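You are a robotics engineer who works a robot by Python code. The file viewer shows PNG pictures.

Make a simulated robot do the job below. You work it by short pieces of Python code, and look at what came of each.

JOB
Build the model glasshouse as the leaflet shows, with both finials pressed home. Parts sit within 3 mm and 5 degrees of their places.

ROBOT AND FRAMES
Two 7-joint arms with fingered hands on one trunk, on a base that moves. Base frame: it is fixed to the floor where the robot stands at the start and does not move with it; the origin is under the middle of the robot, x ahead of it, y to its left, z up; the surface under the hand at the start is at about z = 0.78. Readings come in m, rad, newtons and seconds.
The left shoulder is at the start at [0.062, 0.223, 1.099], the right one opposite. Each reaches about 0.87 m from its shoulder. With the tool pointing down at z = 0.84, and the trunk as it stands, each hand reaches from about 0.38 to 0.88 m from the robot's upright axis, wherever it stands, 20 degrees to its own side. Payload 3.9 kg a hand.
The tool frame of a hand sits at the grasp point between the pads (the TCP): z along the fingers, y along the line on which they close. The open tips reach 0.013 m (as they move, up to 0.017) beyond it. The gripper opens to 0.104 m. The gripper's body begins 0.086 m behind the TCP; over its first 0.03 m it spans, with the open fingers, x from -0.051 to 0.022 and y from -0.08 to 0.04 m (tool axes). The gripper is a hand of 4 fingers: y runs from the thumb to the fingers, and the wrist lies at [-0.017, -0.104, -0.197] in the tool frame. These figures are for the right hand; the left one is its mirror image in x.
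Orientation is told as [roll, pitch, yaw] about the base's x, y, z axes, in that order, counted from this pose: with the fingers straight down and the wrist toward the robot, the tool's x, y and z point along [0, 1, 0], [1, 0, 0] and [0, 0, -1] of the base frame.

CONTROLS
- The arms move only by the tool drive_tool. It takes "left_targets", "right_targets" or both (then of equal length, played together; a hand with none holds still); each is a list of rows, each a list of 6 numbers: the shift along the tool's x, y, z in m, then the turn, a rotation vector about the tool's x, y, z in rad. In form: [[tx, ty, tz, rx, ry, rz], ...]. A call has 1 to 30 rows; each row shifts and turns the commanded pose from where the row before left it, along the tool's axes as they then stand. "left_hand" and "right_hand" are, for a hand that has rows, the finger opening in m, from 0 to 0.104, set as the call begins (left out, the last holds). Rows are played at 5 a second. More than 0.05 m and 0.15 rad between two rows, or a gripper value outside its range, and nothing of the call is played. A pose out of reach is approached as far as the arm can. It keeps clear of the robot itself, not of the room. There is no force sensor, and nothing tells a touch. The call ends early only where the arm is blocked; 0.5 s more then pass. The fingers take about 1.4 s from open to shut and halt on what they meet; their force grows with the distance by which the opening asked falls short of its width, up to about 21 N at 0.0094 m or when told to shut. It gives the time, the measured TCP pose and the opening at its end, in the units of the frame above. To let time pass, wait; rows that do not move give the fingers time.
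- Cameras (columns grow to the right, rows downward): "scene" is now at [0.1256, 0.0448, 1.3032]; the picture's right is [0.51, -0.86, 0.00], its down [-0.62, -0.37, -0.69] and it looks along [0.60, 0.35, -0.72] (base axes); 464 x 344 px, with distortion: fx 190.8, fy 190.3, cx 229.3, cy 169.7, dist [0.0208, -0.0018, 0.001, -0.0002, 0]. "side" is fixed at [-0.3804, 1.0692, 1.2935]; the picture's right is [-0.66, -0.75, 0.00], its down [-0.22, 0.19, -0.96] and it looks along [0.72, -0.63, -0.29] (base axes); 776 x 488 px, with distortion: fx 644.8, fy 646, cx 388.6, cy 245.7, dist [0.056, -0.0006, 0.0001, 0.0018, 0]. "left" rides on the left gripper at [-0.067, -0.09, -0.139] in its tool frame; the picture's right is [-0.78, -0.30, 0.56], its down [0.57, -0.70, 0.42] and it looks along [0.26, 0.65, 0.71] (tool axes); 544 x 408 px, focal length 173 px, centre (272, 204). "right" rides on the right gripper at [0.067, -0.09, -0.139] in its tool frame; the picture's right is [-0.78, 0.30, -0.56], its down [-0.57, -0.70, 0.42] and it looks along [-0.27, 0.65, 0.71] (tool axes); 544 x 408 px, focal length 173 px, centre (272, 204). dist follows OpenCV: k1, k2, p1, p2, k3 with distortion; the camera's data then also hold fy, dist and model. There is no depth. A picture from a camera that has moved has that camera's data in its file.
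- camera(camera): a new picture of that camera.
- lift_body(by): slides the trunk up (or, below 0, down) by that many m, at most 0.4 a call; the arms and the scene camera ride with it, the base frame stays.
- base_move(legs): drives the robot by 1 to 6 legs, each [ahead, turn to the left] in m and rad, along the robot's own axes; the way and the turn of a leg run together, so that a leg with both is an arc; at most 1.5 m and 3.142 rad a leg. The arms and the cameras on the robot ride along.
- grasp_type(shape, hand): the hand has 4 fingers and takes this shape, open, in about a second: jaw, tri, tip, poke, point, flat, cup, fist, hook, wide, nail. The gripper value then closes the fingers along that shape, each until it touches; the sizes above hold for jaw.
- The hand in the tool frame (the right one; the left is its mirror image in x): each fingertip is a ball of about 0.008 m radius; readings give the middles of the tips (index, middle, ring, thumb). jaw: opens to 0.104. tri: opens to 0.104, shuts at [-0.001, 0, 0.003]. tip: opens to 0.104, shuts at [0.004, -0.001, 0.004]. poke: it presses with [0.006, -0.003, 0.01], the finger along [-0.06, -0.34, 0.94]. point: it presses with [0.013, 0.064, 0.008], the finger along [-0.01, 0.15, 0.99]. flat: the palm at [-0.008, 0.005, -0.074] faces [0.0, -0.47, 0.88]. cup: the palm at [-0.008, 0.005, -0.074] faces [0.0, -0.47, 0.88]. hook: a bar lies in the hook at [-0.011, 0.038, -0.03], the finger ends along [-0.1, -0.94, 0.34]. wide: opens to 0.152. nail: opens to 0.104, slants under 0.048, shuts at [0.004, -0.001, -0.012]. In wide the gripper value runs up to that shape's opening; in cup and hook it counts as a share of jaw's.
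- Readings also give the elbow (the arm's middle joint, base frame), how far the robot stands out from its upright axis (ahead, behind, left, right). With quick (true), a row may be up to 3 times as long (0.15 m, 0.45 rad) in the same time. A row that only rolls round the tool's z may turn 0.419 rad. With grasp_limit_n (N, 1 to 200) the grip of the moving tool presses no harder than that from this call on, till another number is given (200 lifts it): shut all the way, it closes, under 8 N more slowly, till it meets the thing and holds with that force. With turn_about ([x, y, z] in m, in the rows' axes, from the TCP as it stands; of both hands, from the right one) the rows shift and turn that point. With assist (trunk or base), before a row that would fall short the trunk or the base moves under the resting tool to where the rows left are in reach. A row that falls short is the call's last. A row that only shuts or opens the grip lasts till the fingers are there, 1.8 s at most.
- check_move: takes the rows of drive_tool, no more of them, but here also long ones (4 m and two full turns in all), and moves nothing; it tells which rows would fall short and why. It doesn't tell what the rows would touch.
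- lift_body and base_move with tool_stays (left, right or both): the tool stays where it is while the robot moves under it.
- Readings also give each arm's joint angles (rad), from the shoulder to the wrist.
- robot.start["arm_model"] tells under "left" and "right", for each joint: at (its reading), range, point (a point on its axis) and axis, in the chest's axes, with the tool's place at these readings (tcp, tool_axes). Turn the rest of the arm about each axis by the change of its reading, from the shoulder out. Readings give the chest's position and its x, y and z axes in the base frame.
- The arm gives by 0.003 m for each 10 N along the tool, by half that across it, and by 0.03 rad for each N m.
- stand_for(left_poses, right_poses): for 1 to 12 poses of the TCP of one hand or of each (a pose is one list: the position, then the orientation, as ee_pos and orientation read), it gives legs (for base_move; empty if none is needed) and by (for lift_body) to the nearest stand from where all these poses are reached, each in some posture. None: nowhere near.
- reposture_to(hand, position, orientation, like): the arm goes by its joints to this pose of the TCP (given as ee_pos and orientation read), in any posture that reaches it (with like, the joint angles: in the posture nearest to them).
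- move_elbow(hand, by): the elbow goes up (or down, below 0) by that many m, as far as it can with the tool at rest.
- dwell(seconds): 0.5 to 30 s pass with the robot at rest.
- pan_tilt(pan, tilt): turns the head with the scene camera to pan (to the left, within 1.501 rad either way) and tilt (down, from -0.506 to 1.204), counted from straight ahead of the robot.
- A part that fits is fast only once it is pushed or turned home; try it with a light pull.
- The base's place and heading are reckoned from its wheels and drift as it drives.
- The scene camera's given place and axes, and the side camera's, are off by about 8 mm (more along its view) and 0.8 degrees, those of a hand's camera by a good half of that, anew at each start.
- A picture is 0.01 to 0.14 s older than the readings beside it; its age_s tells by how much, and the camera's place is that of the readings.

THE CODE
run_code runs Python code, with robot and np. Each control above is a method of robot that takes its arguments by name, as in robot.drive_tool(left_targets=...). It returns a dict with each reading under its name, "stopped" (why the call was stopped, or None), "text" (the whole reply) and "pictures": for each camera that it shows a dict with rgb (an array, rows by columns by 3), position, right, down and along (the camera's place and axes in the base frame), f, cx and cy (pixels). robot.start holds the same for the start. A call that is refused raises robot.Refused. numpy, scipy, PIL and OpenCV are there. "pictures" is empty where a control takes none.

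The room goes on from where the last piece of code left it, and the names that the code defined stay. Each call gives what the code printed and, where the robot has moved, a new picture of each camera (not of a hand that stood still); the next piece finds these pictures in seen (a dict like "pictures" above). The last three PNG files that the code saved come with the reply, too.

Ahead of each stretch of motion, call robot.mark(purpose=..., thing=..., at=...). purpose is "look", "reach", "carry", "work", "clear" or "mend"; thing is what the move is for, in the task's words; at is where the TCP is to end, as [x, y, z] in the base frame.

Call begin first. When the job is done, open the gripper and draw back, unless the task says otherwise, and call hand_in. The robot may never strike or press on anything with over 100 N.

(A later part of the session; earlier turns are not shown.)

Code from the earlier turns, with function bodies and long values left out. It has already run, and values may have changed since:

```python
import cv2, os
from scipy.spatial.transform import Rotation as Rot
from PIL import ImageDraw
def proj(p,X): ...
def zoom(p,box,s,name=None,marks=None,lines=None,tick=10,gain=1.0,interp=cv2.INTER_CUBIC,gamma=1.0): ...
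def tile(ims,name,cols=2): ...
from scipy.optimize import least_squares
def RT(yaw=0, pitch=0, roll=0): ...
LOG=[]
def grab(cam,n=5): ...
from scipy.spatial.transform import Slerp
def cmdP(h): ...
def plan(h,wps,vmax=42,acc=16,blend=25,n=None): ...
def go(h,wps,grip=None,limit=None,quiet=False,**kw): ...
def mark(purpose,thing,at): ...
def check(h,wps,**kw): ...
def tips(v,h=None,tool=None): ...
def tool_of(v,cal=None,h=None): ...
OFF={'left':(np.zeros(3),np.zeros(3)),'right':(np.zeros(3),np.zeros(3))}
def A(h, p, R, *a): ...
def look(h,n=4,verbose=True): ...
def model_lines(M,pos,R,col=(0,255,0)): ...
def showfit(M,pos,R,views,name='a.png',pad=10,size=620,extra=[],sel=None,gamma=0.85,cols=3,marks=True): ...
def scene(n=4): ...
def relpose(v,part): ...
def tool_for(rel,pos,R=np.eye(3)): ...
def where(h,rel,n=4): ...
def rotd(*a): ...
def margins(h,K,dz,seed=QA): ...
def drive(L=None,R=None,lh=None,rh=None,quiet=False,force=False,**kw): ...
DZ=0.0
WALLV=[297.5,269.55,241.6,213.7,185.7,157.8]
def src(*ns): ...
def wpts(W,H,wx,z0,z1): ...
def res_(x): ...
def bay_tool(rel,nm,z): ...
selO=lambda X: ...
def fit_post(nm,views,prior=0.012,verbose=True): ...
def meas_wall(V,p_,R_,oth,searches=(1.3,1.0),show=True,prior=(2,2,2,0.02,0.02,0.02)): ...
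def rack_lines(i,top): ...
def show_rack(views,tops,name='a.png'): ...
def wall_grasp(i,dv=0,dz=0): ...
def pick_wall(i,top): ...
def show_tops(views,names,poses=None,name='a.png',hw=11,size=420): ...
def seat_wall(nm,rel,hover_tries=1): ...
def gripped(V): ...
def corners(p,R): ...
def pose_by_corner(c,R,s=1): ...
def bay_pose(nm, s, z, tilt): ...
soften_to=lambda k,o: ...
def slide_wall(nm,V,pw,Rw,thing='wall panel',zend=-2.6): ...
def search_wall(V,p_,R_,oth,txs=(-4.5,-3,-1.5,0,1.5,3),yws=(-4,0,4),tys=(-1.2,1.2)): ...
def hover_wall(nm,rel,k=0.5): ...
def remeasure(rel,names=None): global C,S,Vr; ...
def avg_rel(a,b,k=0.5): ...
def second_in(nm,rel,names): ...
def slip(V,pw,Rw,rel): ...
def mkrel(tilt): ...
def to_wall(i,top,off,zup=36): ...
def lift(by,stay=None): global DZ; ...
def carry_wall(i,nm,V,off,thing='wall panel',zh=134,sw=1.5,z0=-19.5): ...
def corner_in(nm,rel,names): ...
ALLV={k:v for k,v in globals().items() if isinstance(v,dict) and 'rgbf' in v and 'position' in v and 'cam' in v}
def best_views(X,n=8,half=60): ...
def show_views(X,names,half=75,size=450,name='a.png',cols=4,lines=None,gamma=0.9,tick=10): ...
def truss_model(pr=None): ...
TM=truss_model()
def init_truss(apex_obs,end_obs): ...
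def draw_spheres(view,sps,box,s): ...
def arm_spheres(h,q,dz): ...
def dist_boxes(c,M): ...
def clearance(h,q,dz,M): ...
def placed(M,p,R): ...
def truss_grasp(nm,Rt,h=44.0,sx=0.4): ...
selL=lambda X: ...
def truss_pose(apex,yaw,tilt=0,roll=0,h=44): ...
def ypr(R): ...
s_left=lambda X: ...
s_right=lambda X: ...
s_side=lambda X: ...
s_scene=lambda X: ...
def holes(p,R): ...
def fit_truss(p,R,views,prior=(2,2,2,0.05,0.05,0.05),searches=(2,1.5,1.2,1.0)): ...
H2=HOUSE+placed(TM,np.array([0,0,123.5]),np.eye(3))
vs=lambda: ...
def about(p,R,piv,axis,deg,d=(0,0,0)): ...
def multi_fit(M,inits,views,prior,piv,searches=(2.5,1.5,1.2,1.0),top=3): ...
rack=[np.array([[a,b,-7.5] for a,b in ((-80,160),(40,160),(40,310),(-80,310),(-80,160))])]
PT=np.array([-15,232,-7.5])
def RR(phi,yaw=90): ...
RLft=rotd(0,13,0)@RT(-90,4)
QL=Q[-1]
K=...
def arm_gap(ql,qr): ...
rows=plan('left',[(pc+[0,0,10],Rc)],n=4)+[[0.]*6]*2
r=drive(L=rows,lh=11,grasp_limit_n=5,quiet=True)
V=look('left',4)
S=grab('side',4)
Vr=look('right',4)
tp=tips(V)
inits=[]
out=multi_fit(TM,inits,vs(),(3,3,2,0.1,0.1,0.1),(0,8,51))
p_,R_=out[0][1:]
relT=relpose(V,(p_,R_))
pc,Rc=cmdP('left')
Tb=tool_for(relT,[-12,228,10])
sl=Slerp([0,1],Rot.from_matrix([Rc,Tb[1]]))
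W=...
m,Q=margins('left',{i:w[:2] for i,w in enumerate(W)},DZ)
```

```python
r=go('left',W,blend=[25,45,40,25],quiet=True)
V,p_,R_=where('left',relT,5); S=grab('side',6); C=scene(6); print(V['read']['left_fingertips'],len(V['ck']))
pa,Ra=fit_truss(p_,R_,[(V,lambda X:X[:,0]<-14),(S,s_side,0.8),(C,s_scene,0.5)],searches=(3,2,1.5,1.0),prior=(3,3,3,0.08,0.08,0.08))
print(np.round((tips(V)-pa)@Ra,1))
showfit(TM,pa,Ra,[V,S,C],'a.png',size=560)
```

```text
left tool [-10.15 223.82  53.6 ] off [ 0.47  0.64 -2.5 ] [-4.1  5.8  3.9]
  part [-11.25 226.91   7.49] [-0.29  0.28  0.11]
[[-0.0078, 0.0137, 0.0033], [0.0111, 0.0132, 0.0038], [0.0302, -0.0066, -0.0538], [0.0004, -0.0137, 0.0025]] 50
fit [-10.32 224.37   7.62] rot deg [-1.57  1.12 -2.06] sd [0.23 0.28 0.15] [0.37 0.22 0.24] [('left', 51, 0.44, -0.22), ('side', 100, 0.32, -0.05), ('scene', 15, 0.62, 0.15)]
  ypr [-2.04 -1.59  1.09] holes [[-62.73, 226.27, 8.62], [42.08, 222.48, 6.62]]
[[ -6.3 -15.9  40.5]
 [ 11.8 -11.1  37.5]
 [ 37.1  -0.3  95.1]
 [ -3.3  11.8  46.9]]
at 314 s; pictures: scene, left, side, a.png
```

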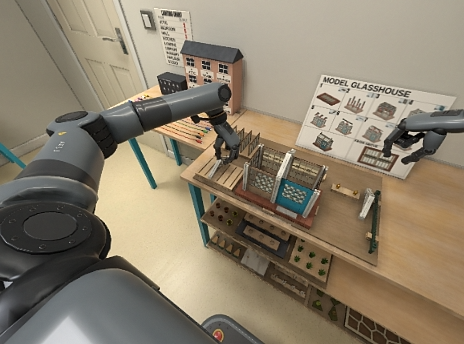

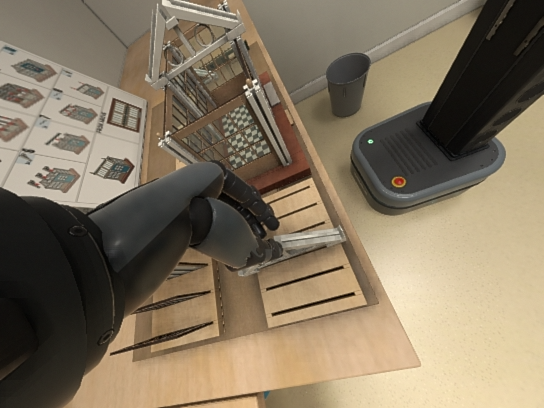

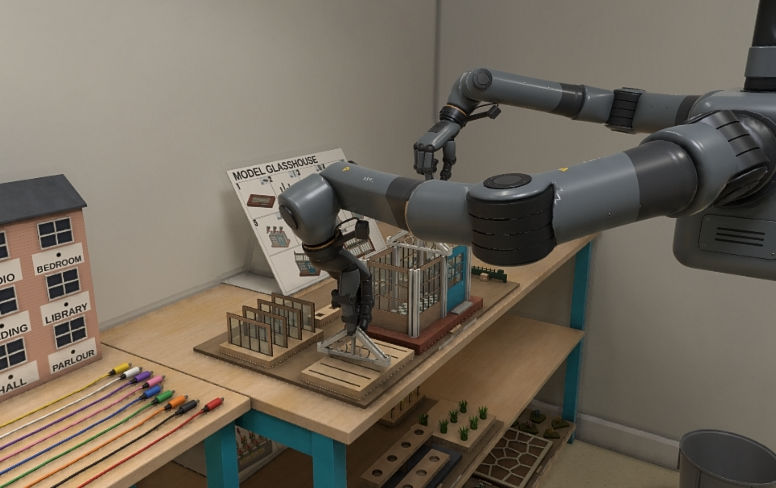

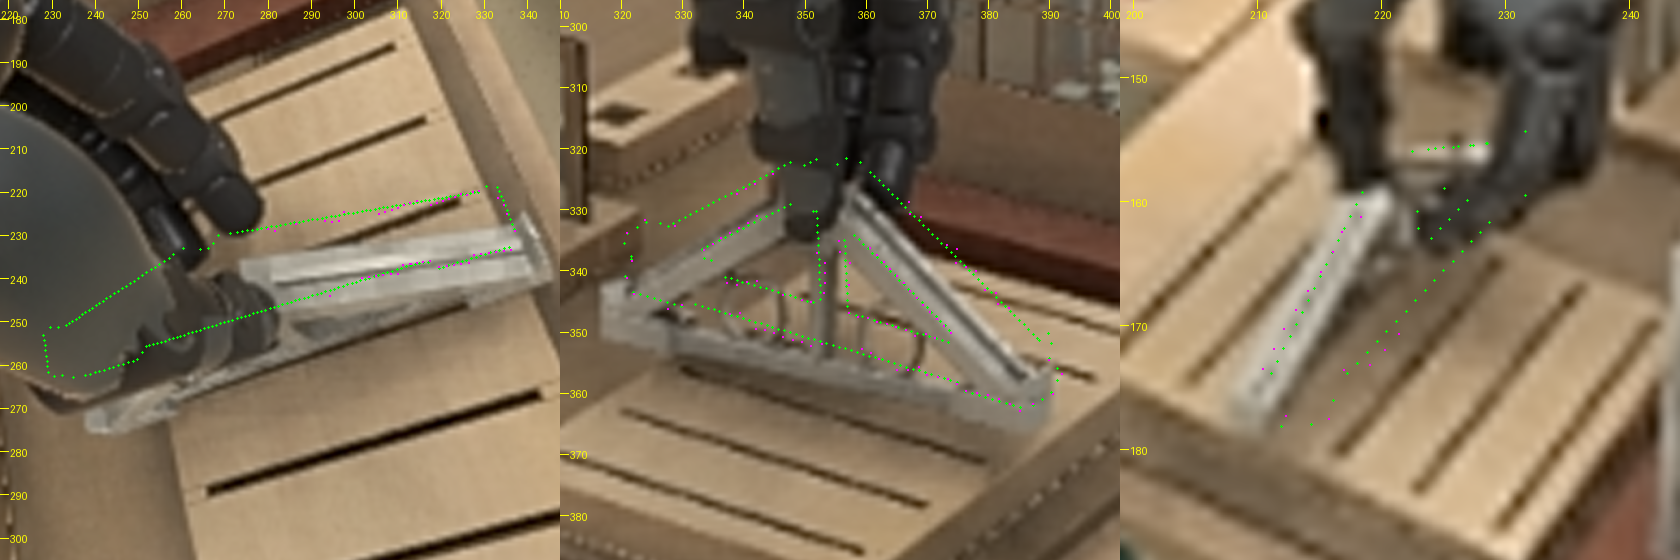

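```python
tp=tips(V); inits=[]
for z_ in (-7.5,-3,2):
    for v_ in (230,235):
        for tl in (-4,4):
            inits.append((np.array([-11.,v_,z_]),rotd(0,0,-2)@rotd(tl,0,0)))
vs2=lambda:[(V,lambda X:(X[:,0]<-14)|((X[:,0]>35)&(X[:,2]<0.5))),(S,s_side,0.8),(C,s_scene,0.5)]
out=multi_fit(TM,inits,vs2(),(3,3,3,0.1,0.1,0.1),(0,0,25))
for sc,p_,R_ in out: print(round(sc,1),np.round(p_,1),ypr(R_),np.round((tp-p_)@R_,1)[[0,1,3]].tolist())
p_,R_=out[0][1:]; showfit(TM,p_,R_,[V,S,C],'a.png',size=560,marks=False,pad=15)
tile([zoom(V,(235,195,355,285),7,gamma=0.7),zoom(S,(310,305,400,372),9.4,gamma=0.7)],'c.png',2)
```

```text
103.8 [-10.9 235.3  -3.7] [-5.2  -0.92  1.44] [[-4.5, -26.7, 51.8], [13.3, -21.0, 49.0], [-3.0, 1.2, 57.9]]
91.9 [-11.  233.9  -9.7] [-0.66  6.13  0.97] [[-6.2, -17.7, 60.4], [12.0, -13.9, 56.9], [-2.4, 10.5, 63.1]]
90.5 [-10.8 232.6  -4. ] [-3.25  3.57  1.62] [[-5.8, -19.7, 53.8], [12.2, -14.9, 50.7], [-3.3, 8.5, 57.7]]
at 314 s; pictures: a.png, c.png
```

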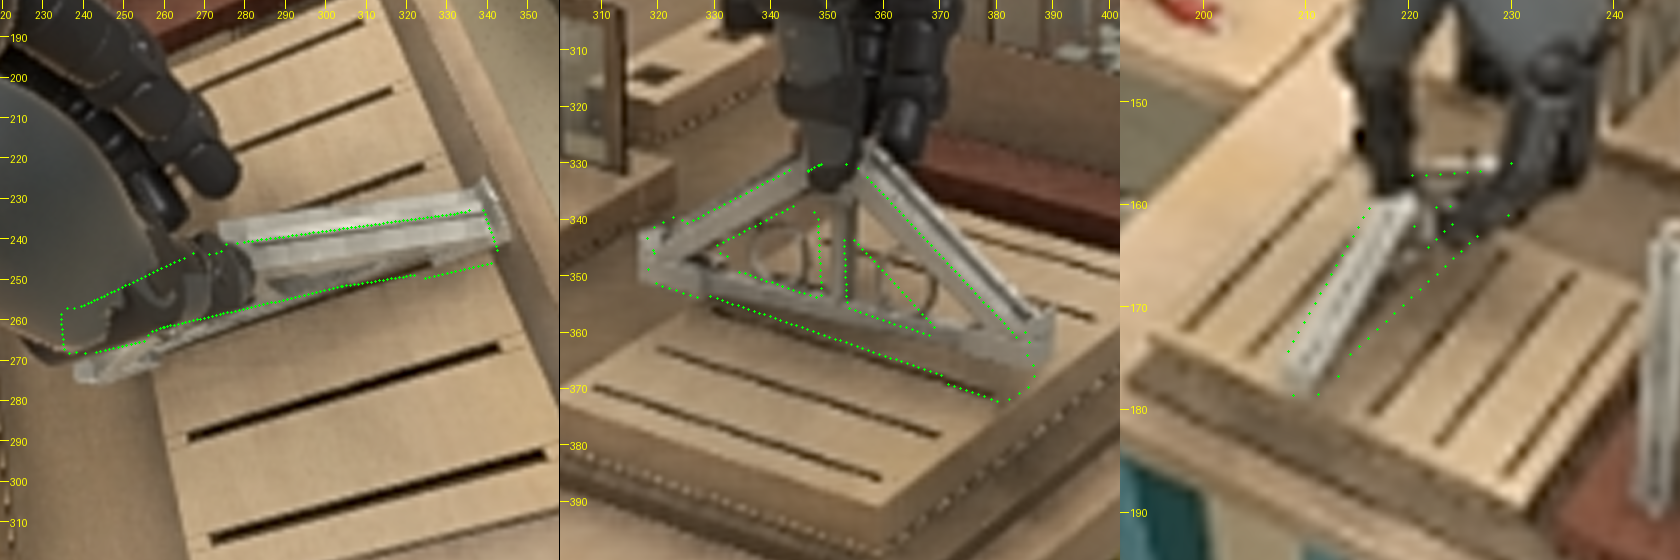

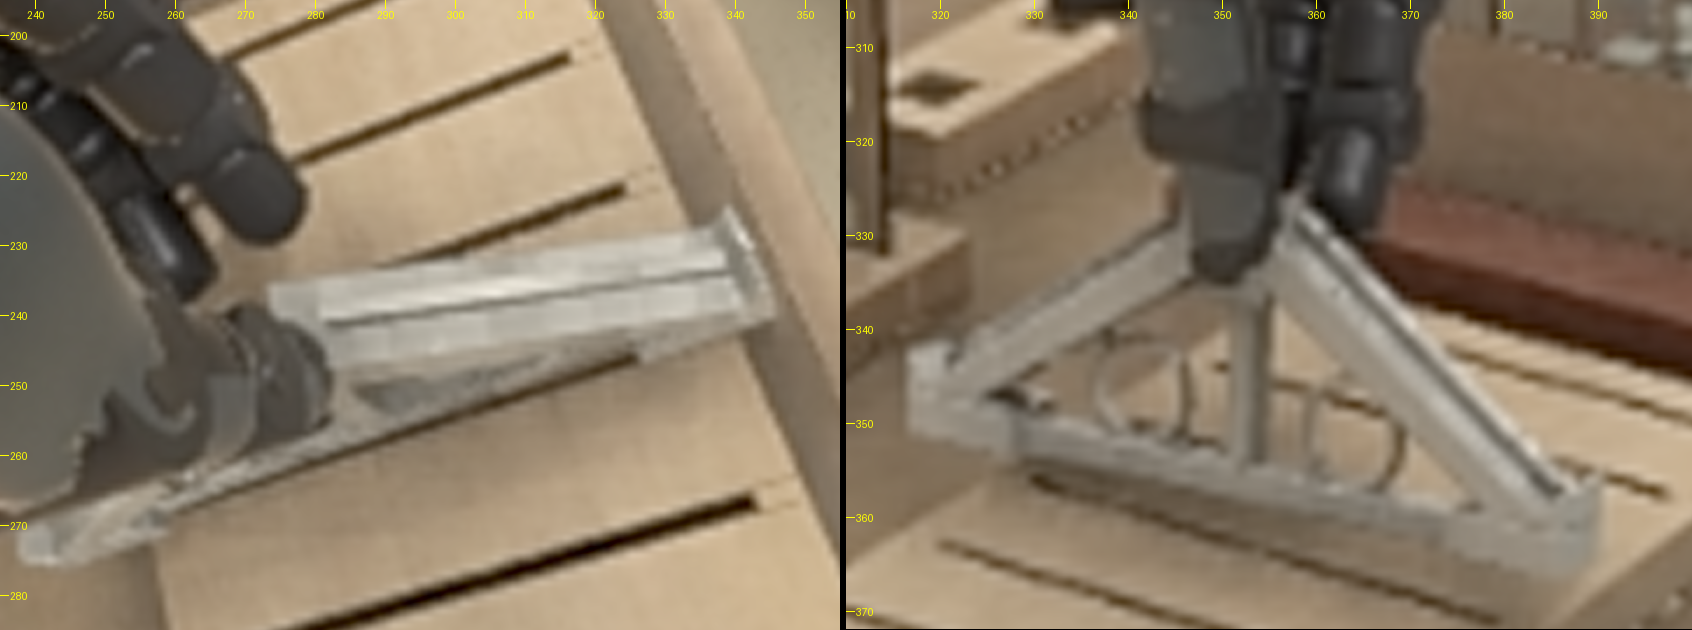

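```python
inits=[]
for yw in (-7,-2):
    for tl in (5,10,15):
        for rl in (-3,2):
            R_=rotd(0,0,yw)@rotd(tl,0,0)@rotd(0,rl,0); inits.append((tp[3]-R_@[-1,7,49.5],R_))
out=multi_fit(TM,inits,vs2(),(3,3,3,0.1,0.1,0.1),(0,0,25))
for sc,p_,R_ in out: print(round(sc,1),np.round(p_,1),ypr(R_),np.round((tp-p_)@R_,1)[[0,1,3]].tolist())
p_,R_=out[0][1:]; showfit(TM,p_,R_,[V,S,C],'a.png',size=560,marks=False,pad=15)
```

```text
104.7 [-15.1 234.4   4. ] [-3.72  2.7   3.26] [[-2.3, -22.5, 45.6], [15.7, -17.5, 43.0], [-0.2, 5.7, 50.0]]
97.6 [-13.8 239.5   3.1] [0.38 9.86 3.32] [[-5.7, -21.4, 49.6], [12.7, -18.1, 46.7], [-1.4, 6.9, 50.6]]
97.0 [-13.8 243.7   5.2] [-4.42 14.61  5.69] [[-5.0, -22.0, 50.3], [13.2, -17.6, 47.5], [-2.8, 6.5, 48.8]]
at 314 s; pictures: a.png
```

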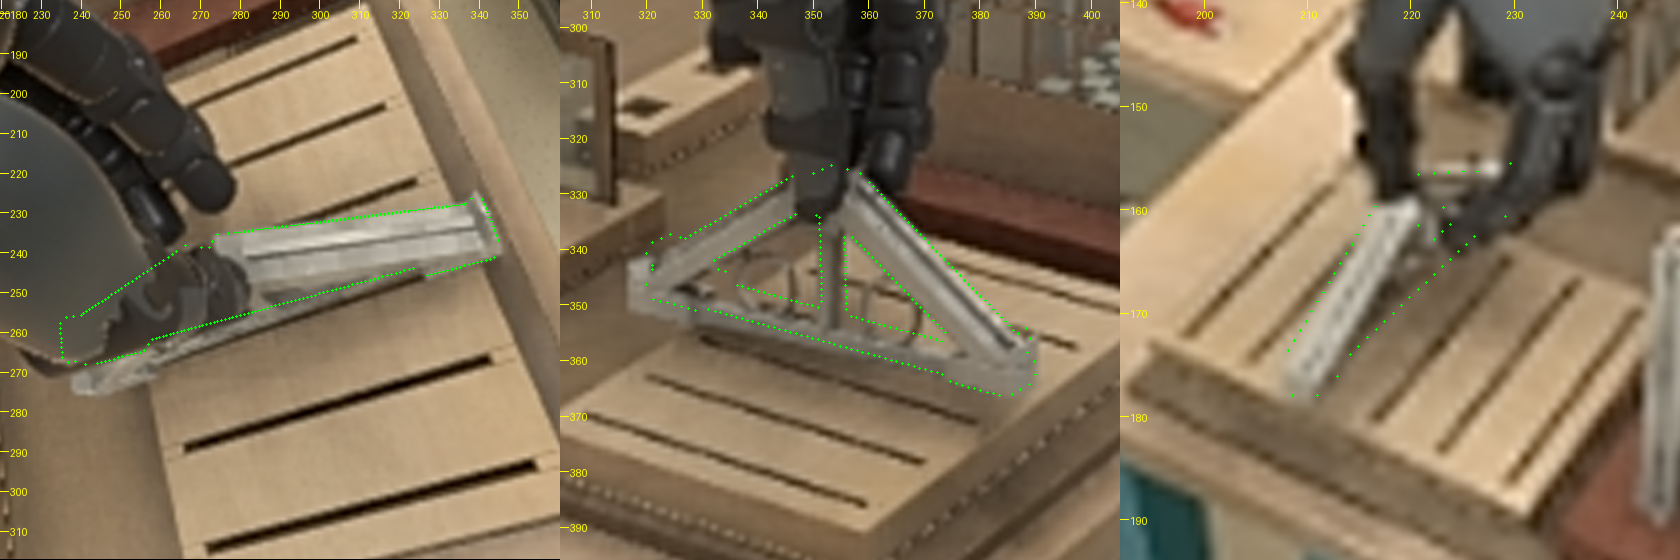

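```python
def pnp(obs,p0,R0i):
    def res(x):
        R=cv2.Rodrigues(x[3:])[0]@R0i
        return np.concatenate([proj(v_,p0+x[:3]+R@np.array(X,float))[0]-np.array(q) for v_,X,q in obs])
    r_=least_squares(res,np.zeros(6),x_scale=[1,1,1,.01,.01,.01]); print('pnp res',np.round(r_.fun,1))
    return p0+r_.x[:3],cv2.Rodrigues(r_.x[3:])[0]@R0i
obs=[(V,(-67.5,7,0),(345.5,240.5)),(V,(-3.1,-7,51.5),(273.5,236)),(V,(67.5,7,0),(240,275.5)),(V,(-68.2,-7,16),(339,224.5)),(S,(67.5,7,0),(316.5,350.5)),(S,(-67.5,7,0),(386,366)),(S,(-3.1,-7,51.5),(358,325.5))]
p_,R_=pnp(obs,p_,R_); print(np.round(p_,1),ypr(R_))
p_,R_=fit_truss(p_,R_,vs2(),searches=(1.5,1.2,1.0)); print(np.round((tp-p_)@R_,1))
showfit(TM,p_,R_,[V,S,C],'a.png',size=560,marks=False,pad=15)
```

```text
pnp res [-0.6 -0.1 -0.3 -0.2  2.5  0.   0.1 -0.1 -0.  -1.8 -1.   0.8 -0.7 -0.4]
[-14.4 238.7   5. ] [0.51 7.32 1.53]
fit [-15.51 239.69   4.33] rot deg [8.96 2.99 0.83] sd [0.14 0.15 0.09] [0.29 0.15 0.09] [('left', 80, 0.22, -0.32), ('side', 145, 0.23, 0.09), ('scene', 14, 0.48, 0.0)]
  ypr [0.6  8.98 2.95] holes [[-67.89, 238.72, 6.99], [36.86, 240.66, 1.67]]
[[ -3.7 -22.6  48.3]
 [ 14.7 -19.3  45.3]
 [ 38.9   0.5 100.9]
 [  0.7   5.7  49.7]]
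at 314 s; pictures: a.png
```

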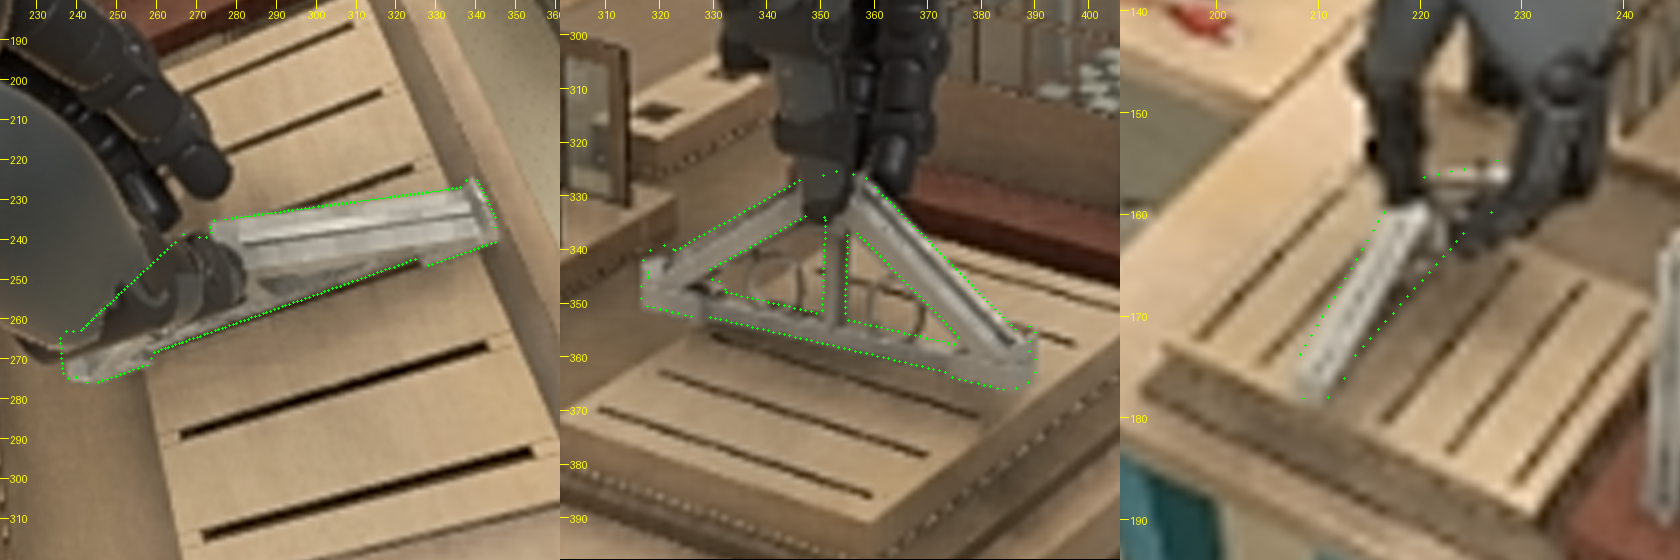

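```python
ALLV.update(VT7=V,SD13=S,SC13=C)
print(np.round(tp[3],1))
pc,Rc=cmdP('left'); th=tp[3]
PT=np.array([-12,228,-7.5])
dA=np.array([-11.3,226.0,48])-th; dB=np.array([-11.3,226.0,43.4])-th; dC=np.array([-11.3,233.7,42.4])-th
rowsL=plan('left',[(pc+dA,Rc,5),(pc+dB,Rc,2.5),(pc+dC,Rc,2.5)],acc=3,blend=[3,1])
def rafter_grasp(p,R,X=29,phi=40,up=0.5):
    z=51.5-(X-3.1)*np.tan(np.radians(33.5))-4.2+up; Rt=R@RR(phi); return p+R@[-X,0,z]-3.3*Rt[:,2],Rt
GR=rafter_grasp(PT,np.eye(3)); print(np.round(GR[0],1))
mark('mend','truss',GR[0])
r=robot.grasp_type(shape='tri',hand='right')
OFF['right']=(np.array([0.7,1.0,0.0]),np.zeros(3))
WR=[(np.array([-30,-110,250]),RR(12,80),40),(np.array([-95,130,225]),RR(34),40),A('right',GR[0]-70*GR[1][:,2]+[0,0,30],GR[1],30),A('right',GR[0]-28*GR[1][:,2],GR[1],16)]
m,Q=margins('right',{i:w[:2] for i,w in enumerate(WR)},DZ); print(np.round(m,2),[min(clearance('right',q,DZ,H2).values()) for q in Q],[round(arm_gap(LOG[-1]['left_joint angles'],q)[0]) for q in Q])
rowsR=plan('right',WR,blend=[60,50,20]); print(len(rowsL),len(rowsR))
print(robot.check_move(left_targets=rowsL+[[0.]*6]*(len(rowsR)-len(rowsL)),right_targets=rowsR)['text'])
```

```text
[-12.2 237.6  54.2]
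[-43.1 228.   25.7]
[0.45 0.59 0.43 0.36] [223, 201, 122, 72] [319, 147, 69, 80]
9 22
every row is in reach
left fingertips at the last pose, as now bent (base frame): [[0.391, 0.448, 0.849], [0.407, 0.457, 0.846], [0.43, 0.475, 0.903], [0.387, 0.476, 0.855]]
right fingertips at the last pose, as now bent (base frame): [[0.317, 0.51, 0.85], [0.335, 0.515, 0.863], [0.332, 0.446, 0.92], [0.359, 0.398, 0.858]]
at 315 s; pictures: scene, right, left, side
```

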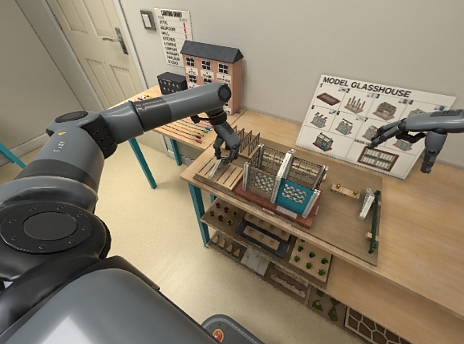

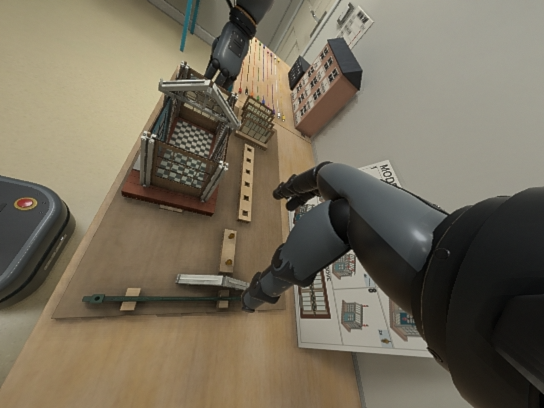

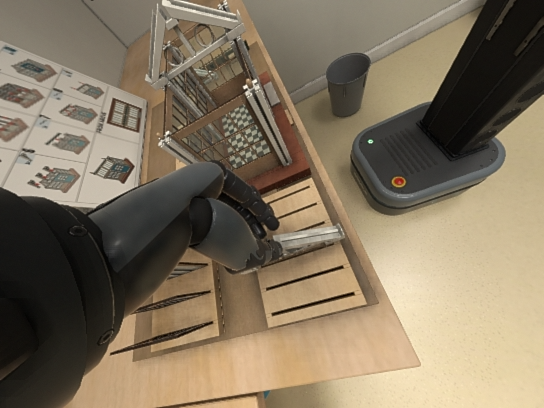

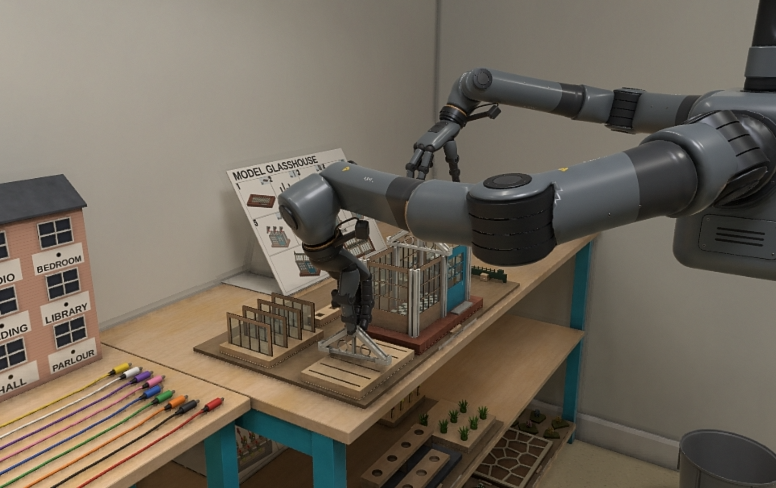

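```python
def hand_spheres(h,p,R,w=30):
    y=w/2+8.5; sx=1 if h=='right' else -1; L=[]
    for x in (9,-11):
        L+=[((x,y,3.5),7),((x,y+7,-4),8),((x*1.1,y*0.7+20,-14),9.5),((x*1.1,y*0.4+34,-32),10.5),((x*1.1,y*0.15+37,-50),11),((x*1.1,34,-68),13)]
    L+=[((-33,30,-66),13),((-33,28,-40),11),((-32,10,-40),10),((-30,-6,-54),8),((-12,12,-84),27),((-34,8,-88),17),((-13,-16,-108),31),((-15,-45,-130),36)]
    L+=[((0,-y,3),7),((0,-y-3,-8),8),((1,-y*0.7-14,-20),10),((2,-y*0.5-26,-38),13),((3,-y*0.3-24,-56),17),((3,-18,-72),18),((72,-98,-148),26)]
    return [(p+R@(np.array(c,float)*[sx,1,1]),r_) for c,r_ in L]
def sph_gap(a,b): return min(np.linalg.norm(c1-c2)-r1-r2 for c1,r1 in a for c2,r2 in b)
def path_poses(h,rows):
    p,R=cmdP(h); out=[]
    for w in rows:
        p=p+R@np.array(w[:3])*1000; R=R@Rot.from_rotvec(w[3:]).as_matrix(); out.append((p,R))
    return out
pl,Rl=tool_of(V); LS=hand_spheres('left',pl+dC,Rl,12)+[s for L_ in arm_spheres('left',LOG[-1]['left_joint angles'],DZ)[0].values() for s in L_]
for p,R in path_poses('right',rowsR)+[GR]:
    hs=hand_spheres('right',p,R,32); print(np.round(p),round(sph_gap(hs,LS),1),round(min(dist_boxes(c,H2)-r_ for c,r_ in hs)),round(min(c[2]-r_ for c,r_ in hs)))
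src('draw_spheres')
im=zoom(S,(270,170,450,380),5,gamma=0.7); d=ImageDraw.Draw(im)
for c,r_ in hand_spheres('left',pl,Rl,12)+hand_spheres('right',*GR,20):
    q=(proj(S,c)[0]-[270,170])*5; rr=r_*S['f']/np.linalg.norm(c-S['position'])*5; d.ellipse([q[0]-rr,q[1]-rr,q[0]+rr,q[1]+rr],outline=(0,255,0))
im.save('a.png')
```

```text
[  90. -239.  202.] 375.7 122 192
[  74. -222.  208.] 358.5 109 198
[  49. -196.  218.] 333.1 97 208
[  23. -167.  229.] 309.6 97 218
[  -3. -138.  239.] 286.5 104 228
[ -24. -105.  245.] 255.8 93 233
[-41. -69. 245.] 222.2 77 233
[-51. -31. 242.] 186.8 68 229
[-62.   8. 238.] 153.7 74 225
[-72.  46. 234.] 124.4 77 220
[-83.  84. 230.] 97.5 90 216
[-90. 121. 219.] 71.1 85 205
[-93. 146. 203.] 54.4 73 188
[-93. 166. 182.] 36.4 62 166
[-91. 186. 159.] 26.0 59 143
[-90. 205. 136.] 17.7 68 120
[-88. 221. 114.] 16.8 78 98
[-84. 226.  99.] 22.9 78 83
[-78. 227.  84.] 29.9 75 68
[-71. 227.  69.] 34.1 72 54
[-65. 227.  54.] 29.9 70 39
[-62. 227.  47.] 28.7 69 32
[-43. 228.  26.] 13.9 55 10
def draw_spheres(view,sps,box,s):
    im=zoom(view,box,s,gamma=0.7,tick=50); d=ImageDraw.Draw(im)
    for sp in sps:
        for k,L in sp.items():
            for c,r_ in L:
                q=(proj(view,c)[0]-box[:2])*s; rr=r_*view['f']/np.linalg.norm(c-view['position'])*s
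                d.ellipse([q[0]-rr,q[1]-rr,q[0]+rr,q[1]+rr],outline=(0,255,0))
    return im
at 315 s; pictures: a.png
```

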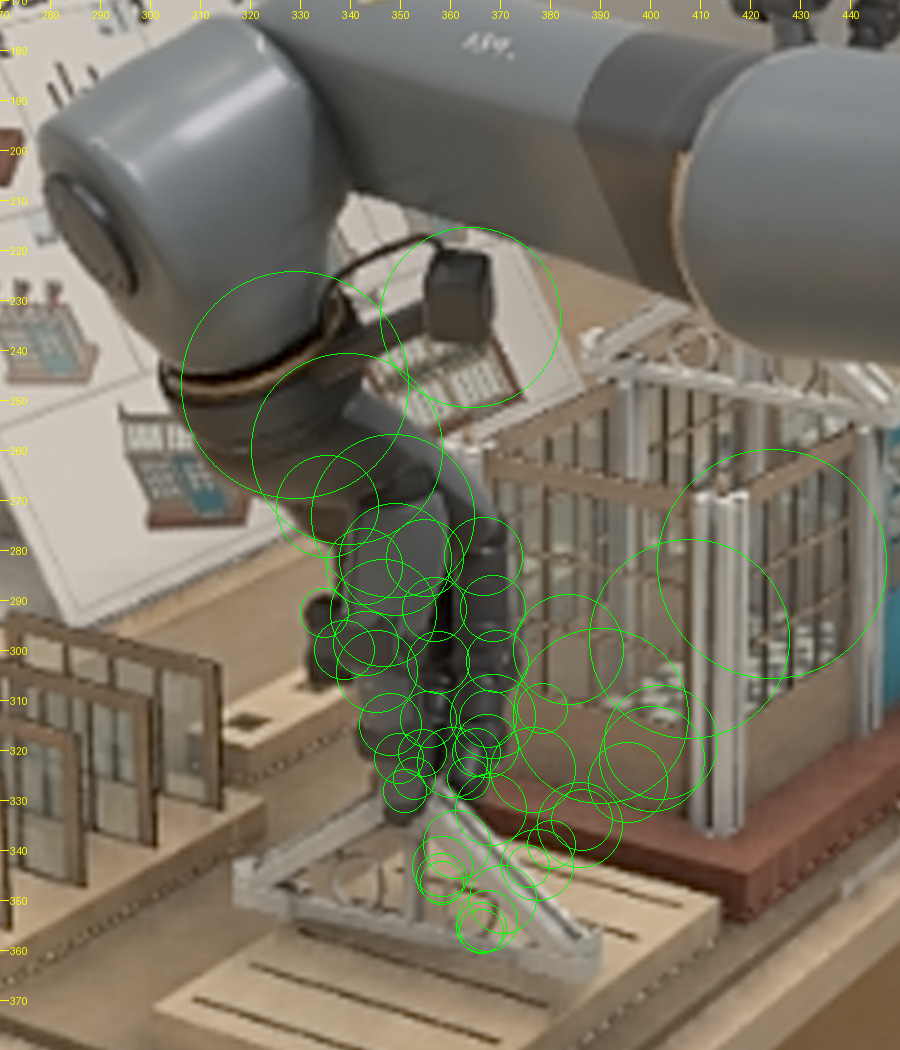

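```python
WR=[(np.array([-40,-110,250]),RR(12,80),40),(np.array([-120,125,205]),RR(34),40),A('right',GR[0]-85*GR[1][:,2]+[-10,0,0],GR[1],30),A('right',GR[0]-28*GR[1][:,2],GR[1],16)]
rowsR=plan('right',WR,blend=[60,45,20])
g=[(round(sph_gap(hand_spheres('right',p,R,32),LS)),round(min(dist_boxes(c,H2)-r_ for c,r_ in hand_spheres('right',p,R,32)))) for p,R in path_poses('right',rowsR)]; print(np.min(g,0))
r=drive(L=rowsL,R=rowsR,rh=32,quiet=True)
V=look('left',5); Vr=look('right',5); S=grab('side',6); C=scene(6); tp=tips(V); print(V['read']['left_fingertips'])
vs3=lambda:[(V,lambda X:(X[:,0]>35)&(X[:,2]<0.5)),(Vr,lambda X:(X[:,0]<-10)),(S,lambda X:(X[:,0]>14)|(X[:,2]<12),0.8)]
inits=[(tp[3]-rotd(tl,0,0)@[0.7,5.7,49.7],rotd(tl,0,0)) for tl in (-5,0,5,10)]
out=multi_fit(TM,inits,vs3(),(3,3,3,0.1,0.1,0.1),(0,0,25))
for sc,p_,R_ in out: print(round(sc,1),np.round(p_,1),ypr(R_),np.round((tp-p_)@R_,1)[[0,1,3]].tolist())
p_,R_=out[0][1:]; showfit(TM,p_,R_,[V,Vr,S],'a.png',size=560,marks=False,pad=15)
```

```text
[29 63]
left n 56 rms 0.15 dv [ 0.5  0.4 -1.6  1.2 -0.9  0.8]
left tool [-10.11 221.12  43.56] off [-0.41  1.83 -0.75] [-5.7  3.9  4.5]
right n 0 rms 0.00 dv [0. 0. 0. 0. 0. 0.]
right tool [-62.78 226.05  46.06] off [-0.96 -0.95 -1.08] [ 0.8  1.7 -1.3]
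[[-0.0078, 0.0137, 0.0033], [0.0111, 0.0132, 0.0038], [0.0302, -0.0066, -0.0538], [0.0004, -0.0137, 0.0025]]
88.7 [-12.  229.7  -5.4] [ 1.39  2.69 -0.63] [[-4.3, -20.3, 45.1], [13.9, -16.9, 41.3], [0.5, 7.5, 49.2]]
73.0 [-14.6 227.4  -2.8] [ 1.01  2.6  -1.1 ] [[-1.3, -18.4, 42.3], [16.9, -14.8, 38.4], [3.4, 9.5, 46.5]]
62.7 [-10.3 238.5  -6.4] [0.69 8.72 0.03] [[-6.4, -24.1, 49.3], [11.8, -20.8, 45.4], [-1.9, 4.1, 50.5]]
at 320 s; pictures: scene, right, left, side, a.png
```

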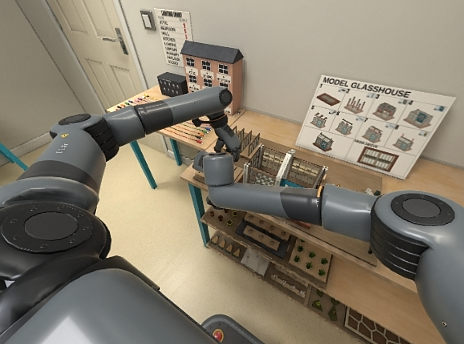

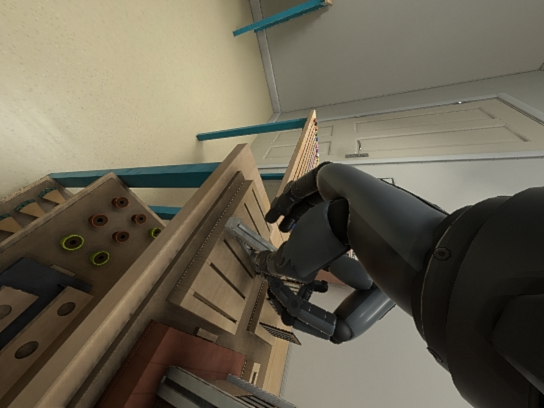

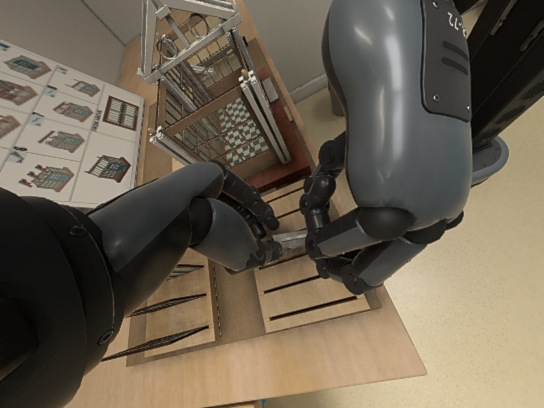

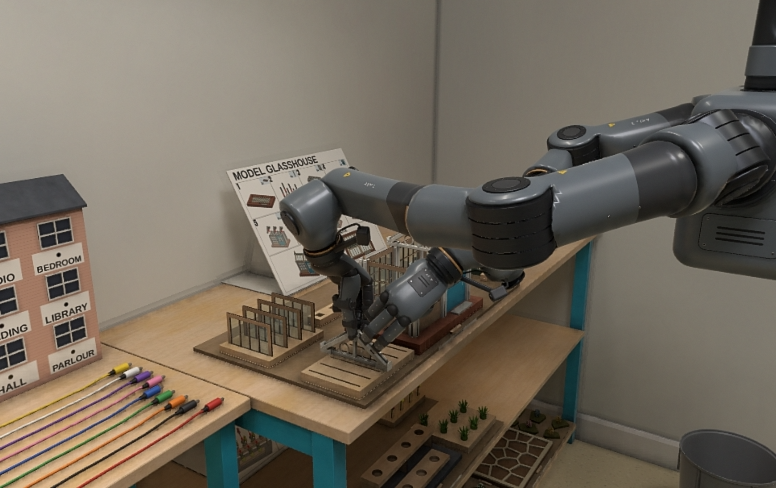

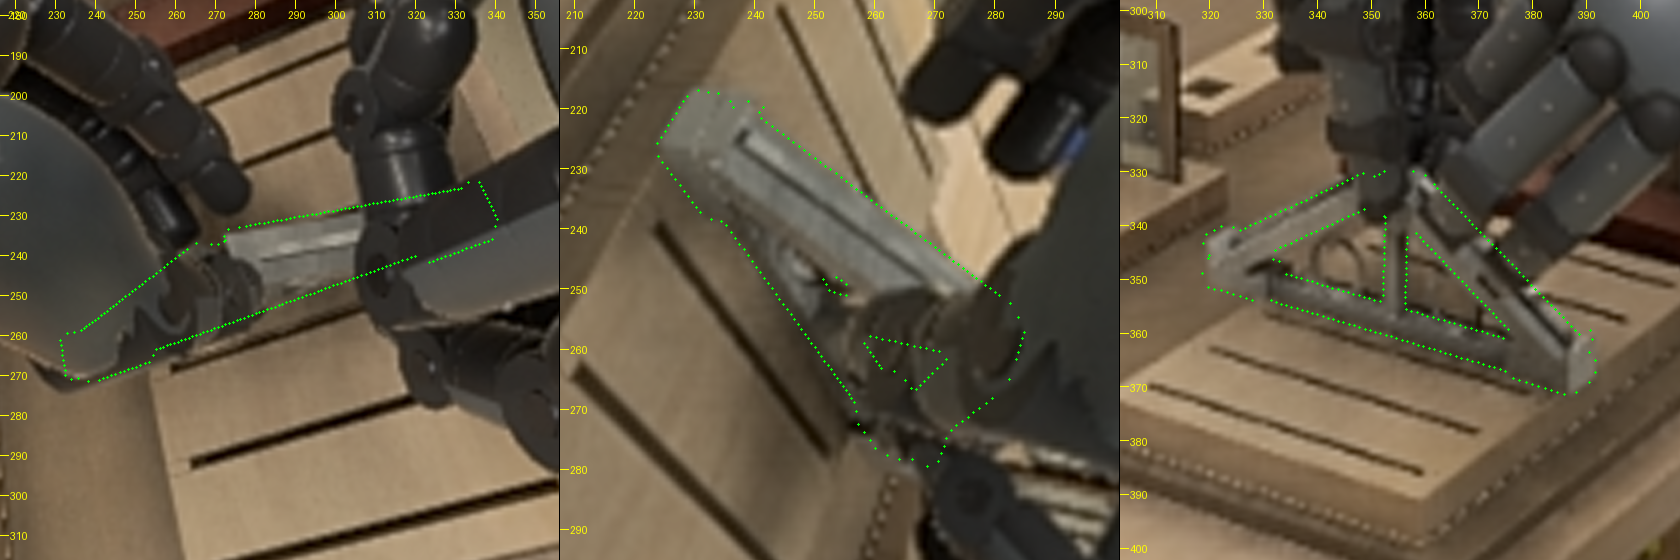

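```python
pa,Ra=fit_truss(p_,R_,[(V,lambda X:(X[:,0]>-28)&(X[:,0]<-10)),(Vr,lambda X:(X[:,0]<-25)),(S,lambda X:(X[:,0]>14)|(X[:,2]<12),0.8)],searches=(1.5,1.2,1.0))
pb,Rb_=fit_truss(pa,Ra,[(Vr,lambda X:(X[:,0]<-25))],prior=(1,1,1,0.01,0.005,0.01),searches=(1.5,1.2,1.0))
GR=rafter_grasp(pb,rotd(0,0,1.0)@rotd(1.5,0,0)); print(np.round(GR[0],1))
r=go('right',[A('right',*GR)],vmax=8,acc=5,quiet=True)
Vr=look('right',5); V=look('left',5); S=grab('side',5)
print(np.round((tips(Vr)-pb)@Rb_,1))
tile([zoom(V,(235,175,375,295),4.5,gamma=0.7),zoom(Vr,(205,185,325,295),4.9,gamma=0.7),zoom(S,(310,295,410,380),6.3,gamma=0.7)],'c.png',3)
```

```text
fit [-11.71 228.03  -6.22] rot deg [ 0.01 -0.12 -0.3 ] sd [0.21 0.16 0.13] [0.34 0.14 0.26] [('left', 18, 0.21, -0.38), ('right', 45, 0.15, 0.01), ('side', 93, 0.22, 0.05)]
  ypr [-0.3   0.01 -0.12] holes [[-64.16, 228.31, -6.33], [40.74, 227.76, -6.12]]
fit [-11.71 228.51  -6.32] rot deg [ 0.77 -0.21 -0.18] sd [0.66 0.51 0.56] [0.43 0.27 0.4 ] [('right', 47, 0.18, -0.02)]
  ypr [-0.17  0.77 -0.21] holes [[-64.16, 228.67, -6.51], [40.74, 228.35, -6.12]]
[-42.8 227.1  26.9]
right n 0 rms 0.00 dv [0. 0. 0. 0. 0. 0.]
right tool [-40.66 228.09  28.96] off [1.19 0.05 1.02] [-3.7 -3.8 -2. ]
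left n 51 rms 0.13 dv [ 0.4  0.5 -1.5  1.4 -0.5  0.7]
left tool [-10.3  221.19  43.27] off [-0.59  1.89 -1.04] [-5.8  4.3  4.4]
[[-34.   24.3  26.9]
 [-17.9  24.4  39.1]
 [-40.5  -8.   95.7]
 [-26.4 -23.7  32.6]]
at 322 s; pictures: scene, right, side, c.png
```

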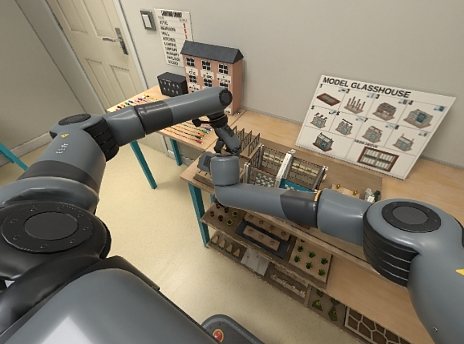

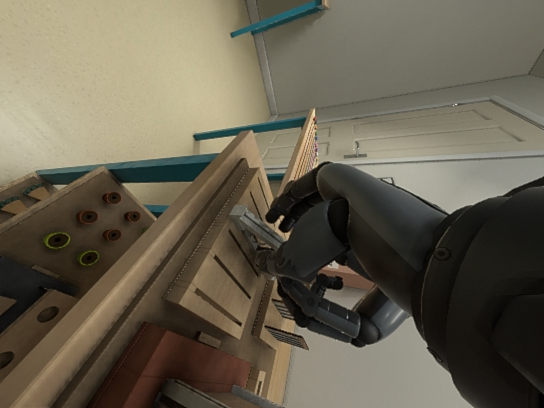

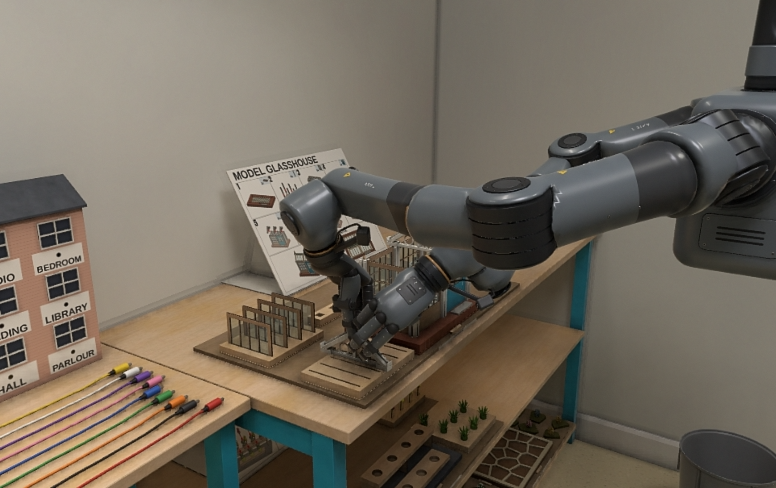

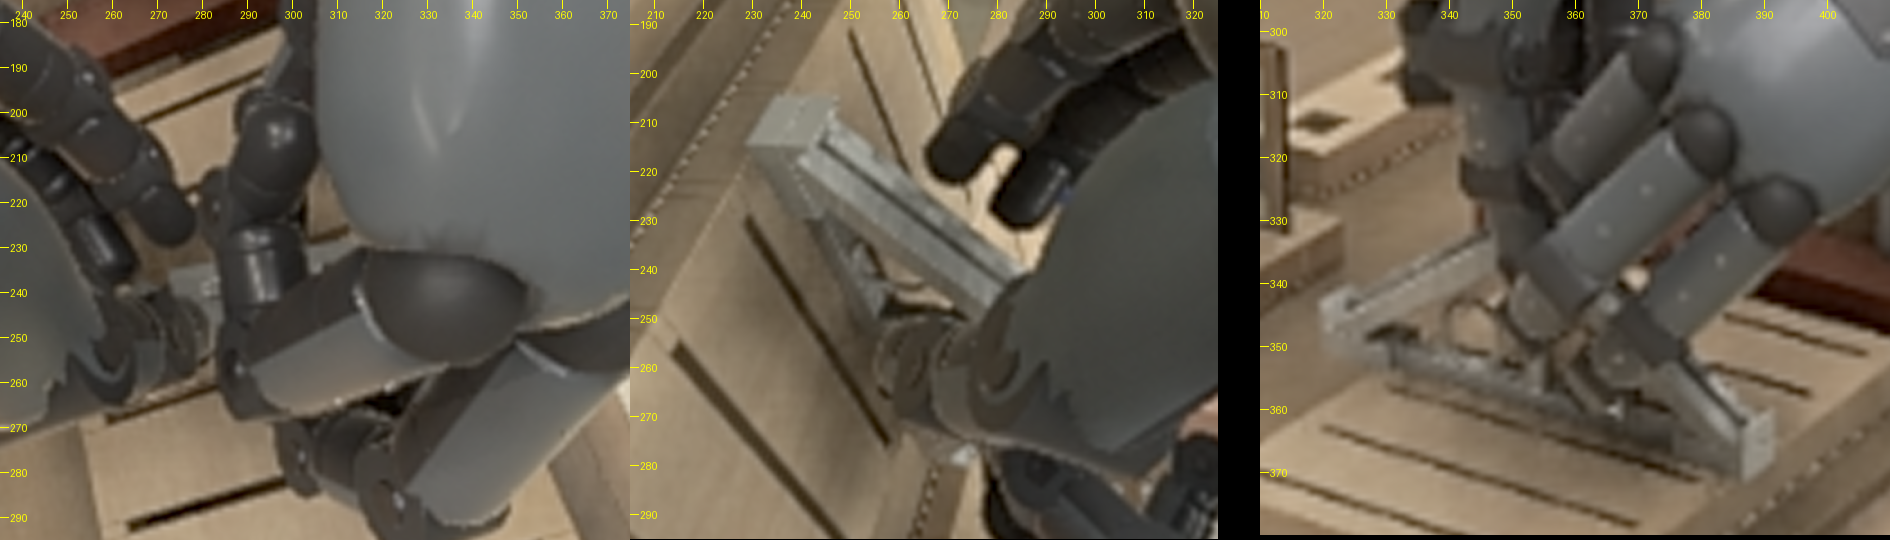

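```python
pb,Rb_=fit_truss(pb,Rb_,[(Vr,lambda X:(X[:,0]<-25))],prior=(1.5,1.5,1.5,0.01,0.005,0.01),searches=(2,1.5,1.2,1.0))
tt=(tips(Vr)-pb)@Rb_; mid=lambda x:51.5-(np.abs(x)-3.1)*0.662-4.2
print(np.round(tt,1),np.round(tt[:,2]-mid(tt[:,0]),1))
dz=-np.mean((tt[:,2]-mid(tt[:,0]))[[0,1,3]]); dv=-0.5*(tt[[0,1],1].mean()+tt[3,1]); print(dz,dv)
pc,Rc=cmdP('right')
rows=plan('right',[(pc+[0,np.clip(dv,-1.5,1.5),np.clip(dz,-1.5,1)],Rc)],n=2)+[[0.]*6]*3
r=drive(R=rows,rh=0,grasp_limit_n=200,quiet=True); print('grip',r['right_grip_width'],r['right_fingertips'])
Vr=look('right',5); V=look('left',5); S=grab('side',5)
pb,Rb_=fit_truss(pb,Rb_,[(Vr,lambda X:(X[:,0]<-38)),(S,lambda X:(X[:,0]>14)|(X[:,2]<8),0.8)],prior=(1.5,1.5,1.5,0.05,0.03,0.05),searches=(2.5,1.5,1.2,1.0))
tt=(tips(Vr)-pb)@Rb_; print(np.round(tt,1),np.round(tt[:,2]-mid(tt[:,0]),1)); print(np.round((tips(V)-pb)@Rb_,1))
showfit(TM,pb,Rb_,[V,Vr,S],'a.png',size=560,marks=False,pad=15)
```

```text
fit [-11.46 229.7   -5.73] rot deg [ 1.55 -0.31  0.12] sd [0.87 0.81 0.74] [0.38 0.26 0.38] [('right', 53, 0.18, -0.04)]
  ypr [ 0.13  1.55 -0.32] holes [[-63.91, 229.6, -6.02], [40.99, 229.81, -5.44]]
[[-34.1  23.7  26.1]
 [-18.   23.8  38.3]
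 [-40.6  -7.7  95.3]
 [-26.8 -24.3  32.4]] [-0.7  0.8 72.8  0.8]
-0.31177044076057214 0.2843060665195978
grip 0.0079 [[0.0084, 0.0111, 0.0045], [-0.0105, 0.0119, 0.0041], [-0.0301, -0.0064, -0.0628], [0.0001, -0.0132, 0.002]]
right n 0 rms 0.00 dv [0. 0. 0. 0. 0. 0.]
right tool [-40.74 228.24  28.83] off [ 1.11 -0.09  1.2 ] [-3.3 -3.8 -1. ]
left n 52 rms 0.14 dv [ 0.4  0.4 -1.5  1.2 -0.7  0.7]
left tool [-10.19 220.85  43.48] off [-0.48  1.56 -0.83] [-5.7  4.2  4.6]
fit [-11.17 228.02  -6.03] rot deg [-0.41 -0.25 -0.21] sd [0.28 0.48 0.17] [0.78 0.16 0.33] [('right', 28, 0.28, -0.01), ('side', 91, 0.22, -0.02)]
  ypr [-0.21 -0.41 -0.25] holes [[-63.62, 228.21, -6.26], [41.28, 227.84, -5.8]]
[[-33.2  11.1  26.5]
 [-19.   11.9  39. ]
 [-46.6  -8.9 102.2]
 [-27.9 -13.3  33. ]] [-0.9  2.2 83.7  2.1]
[[ -5.  -21.5  44.4]
 [ 13.2 -17.4  41. ]
 [ 40.2  -6.2  97.7]
 [ -0.9   6.2  50.1]]
at 324 s; pictures: scene, right, side, a.png
```

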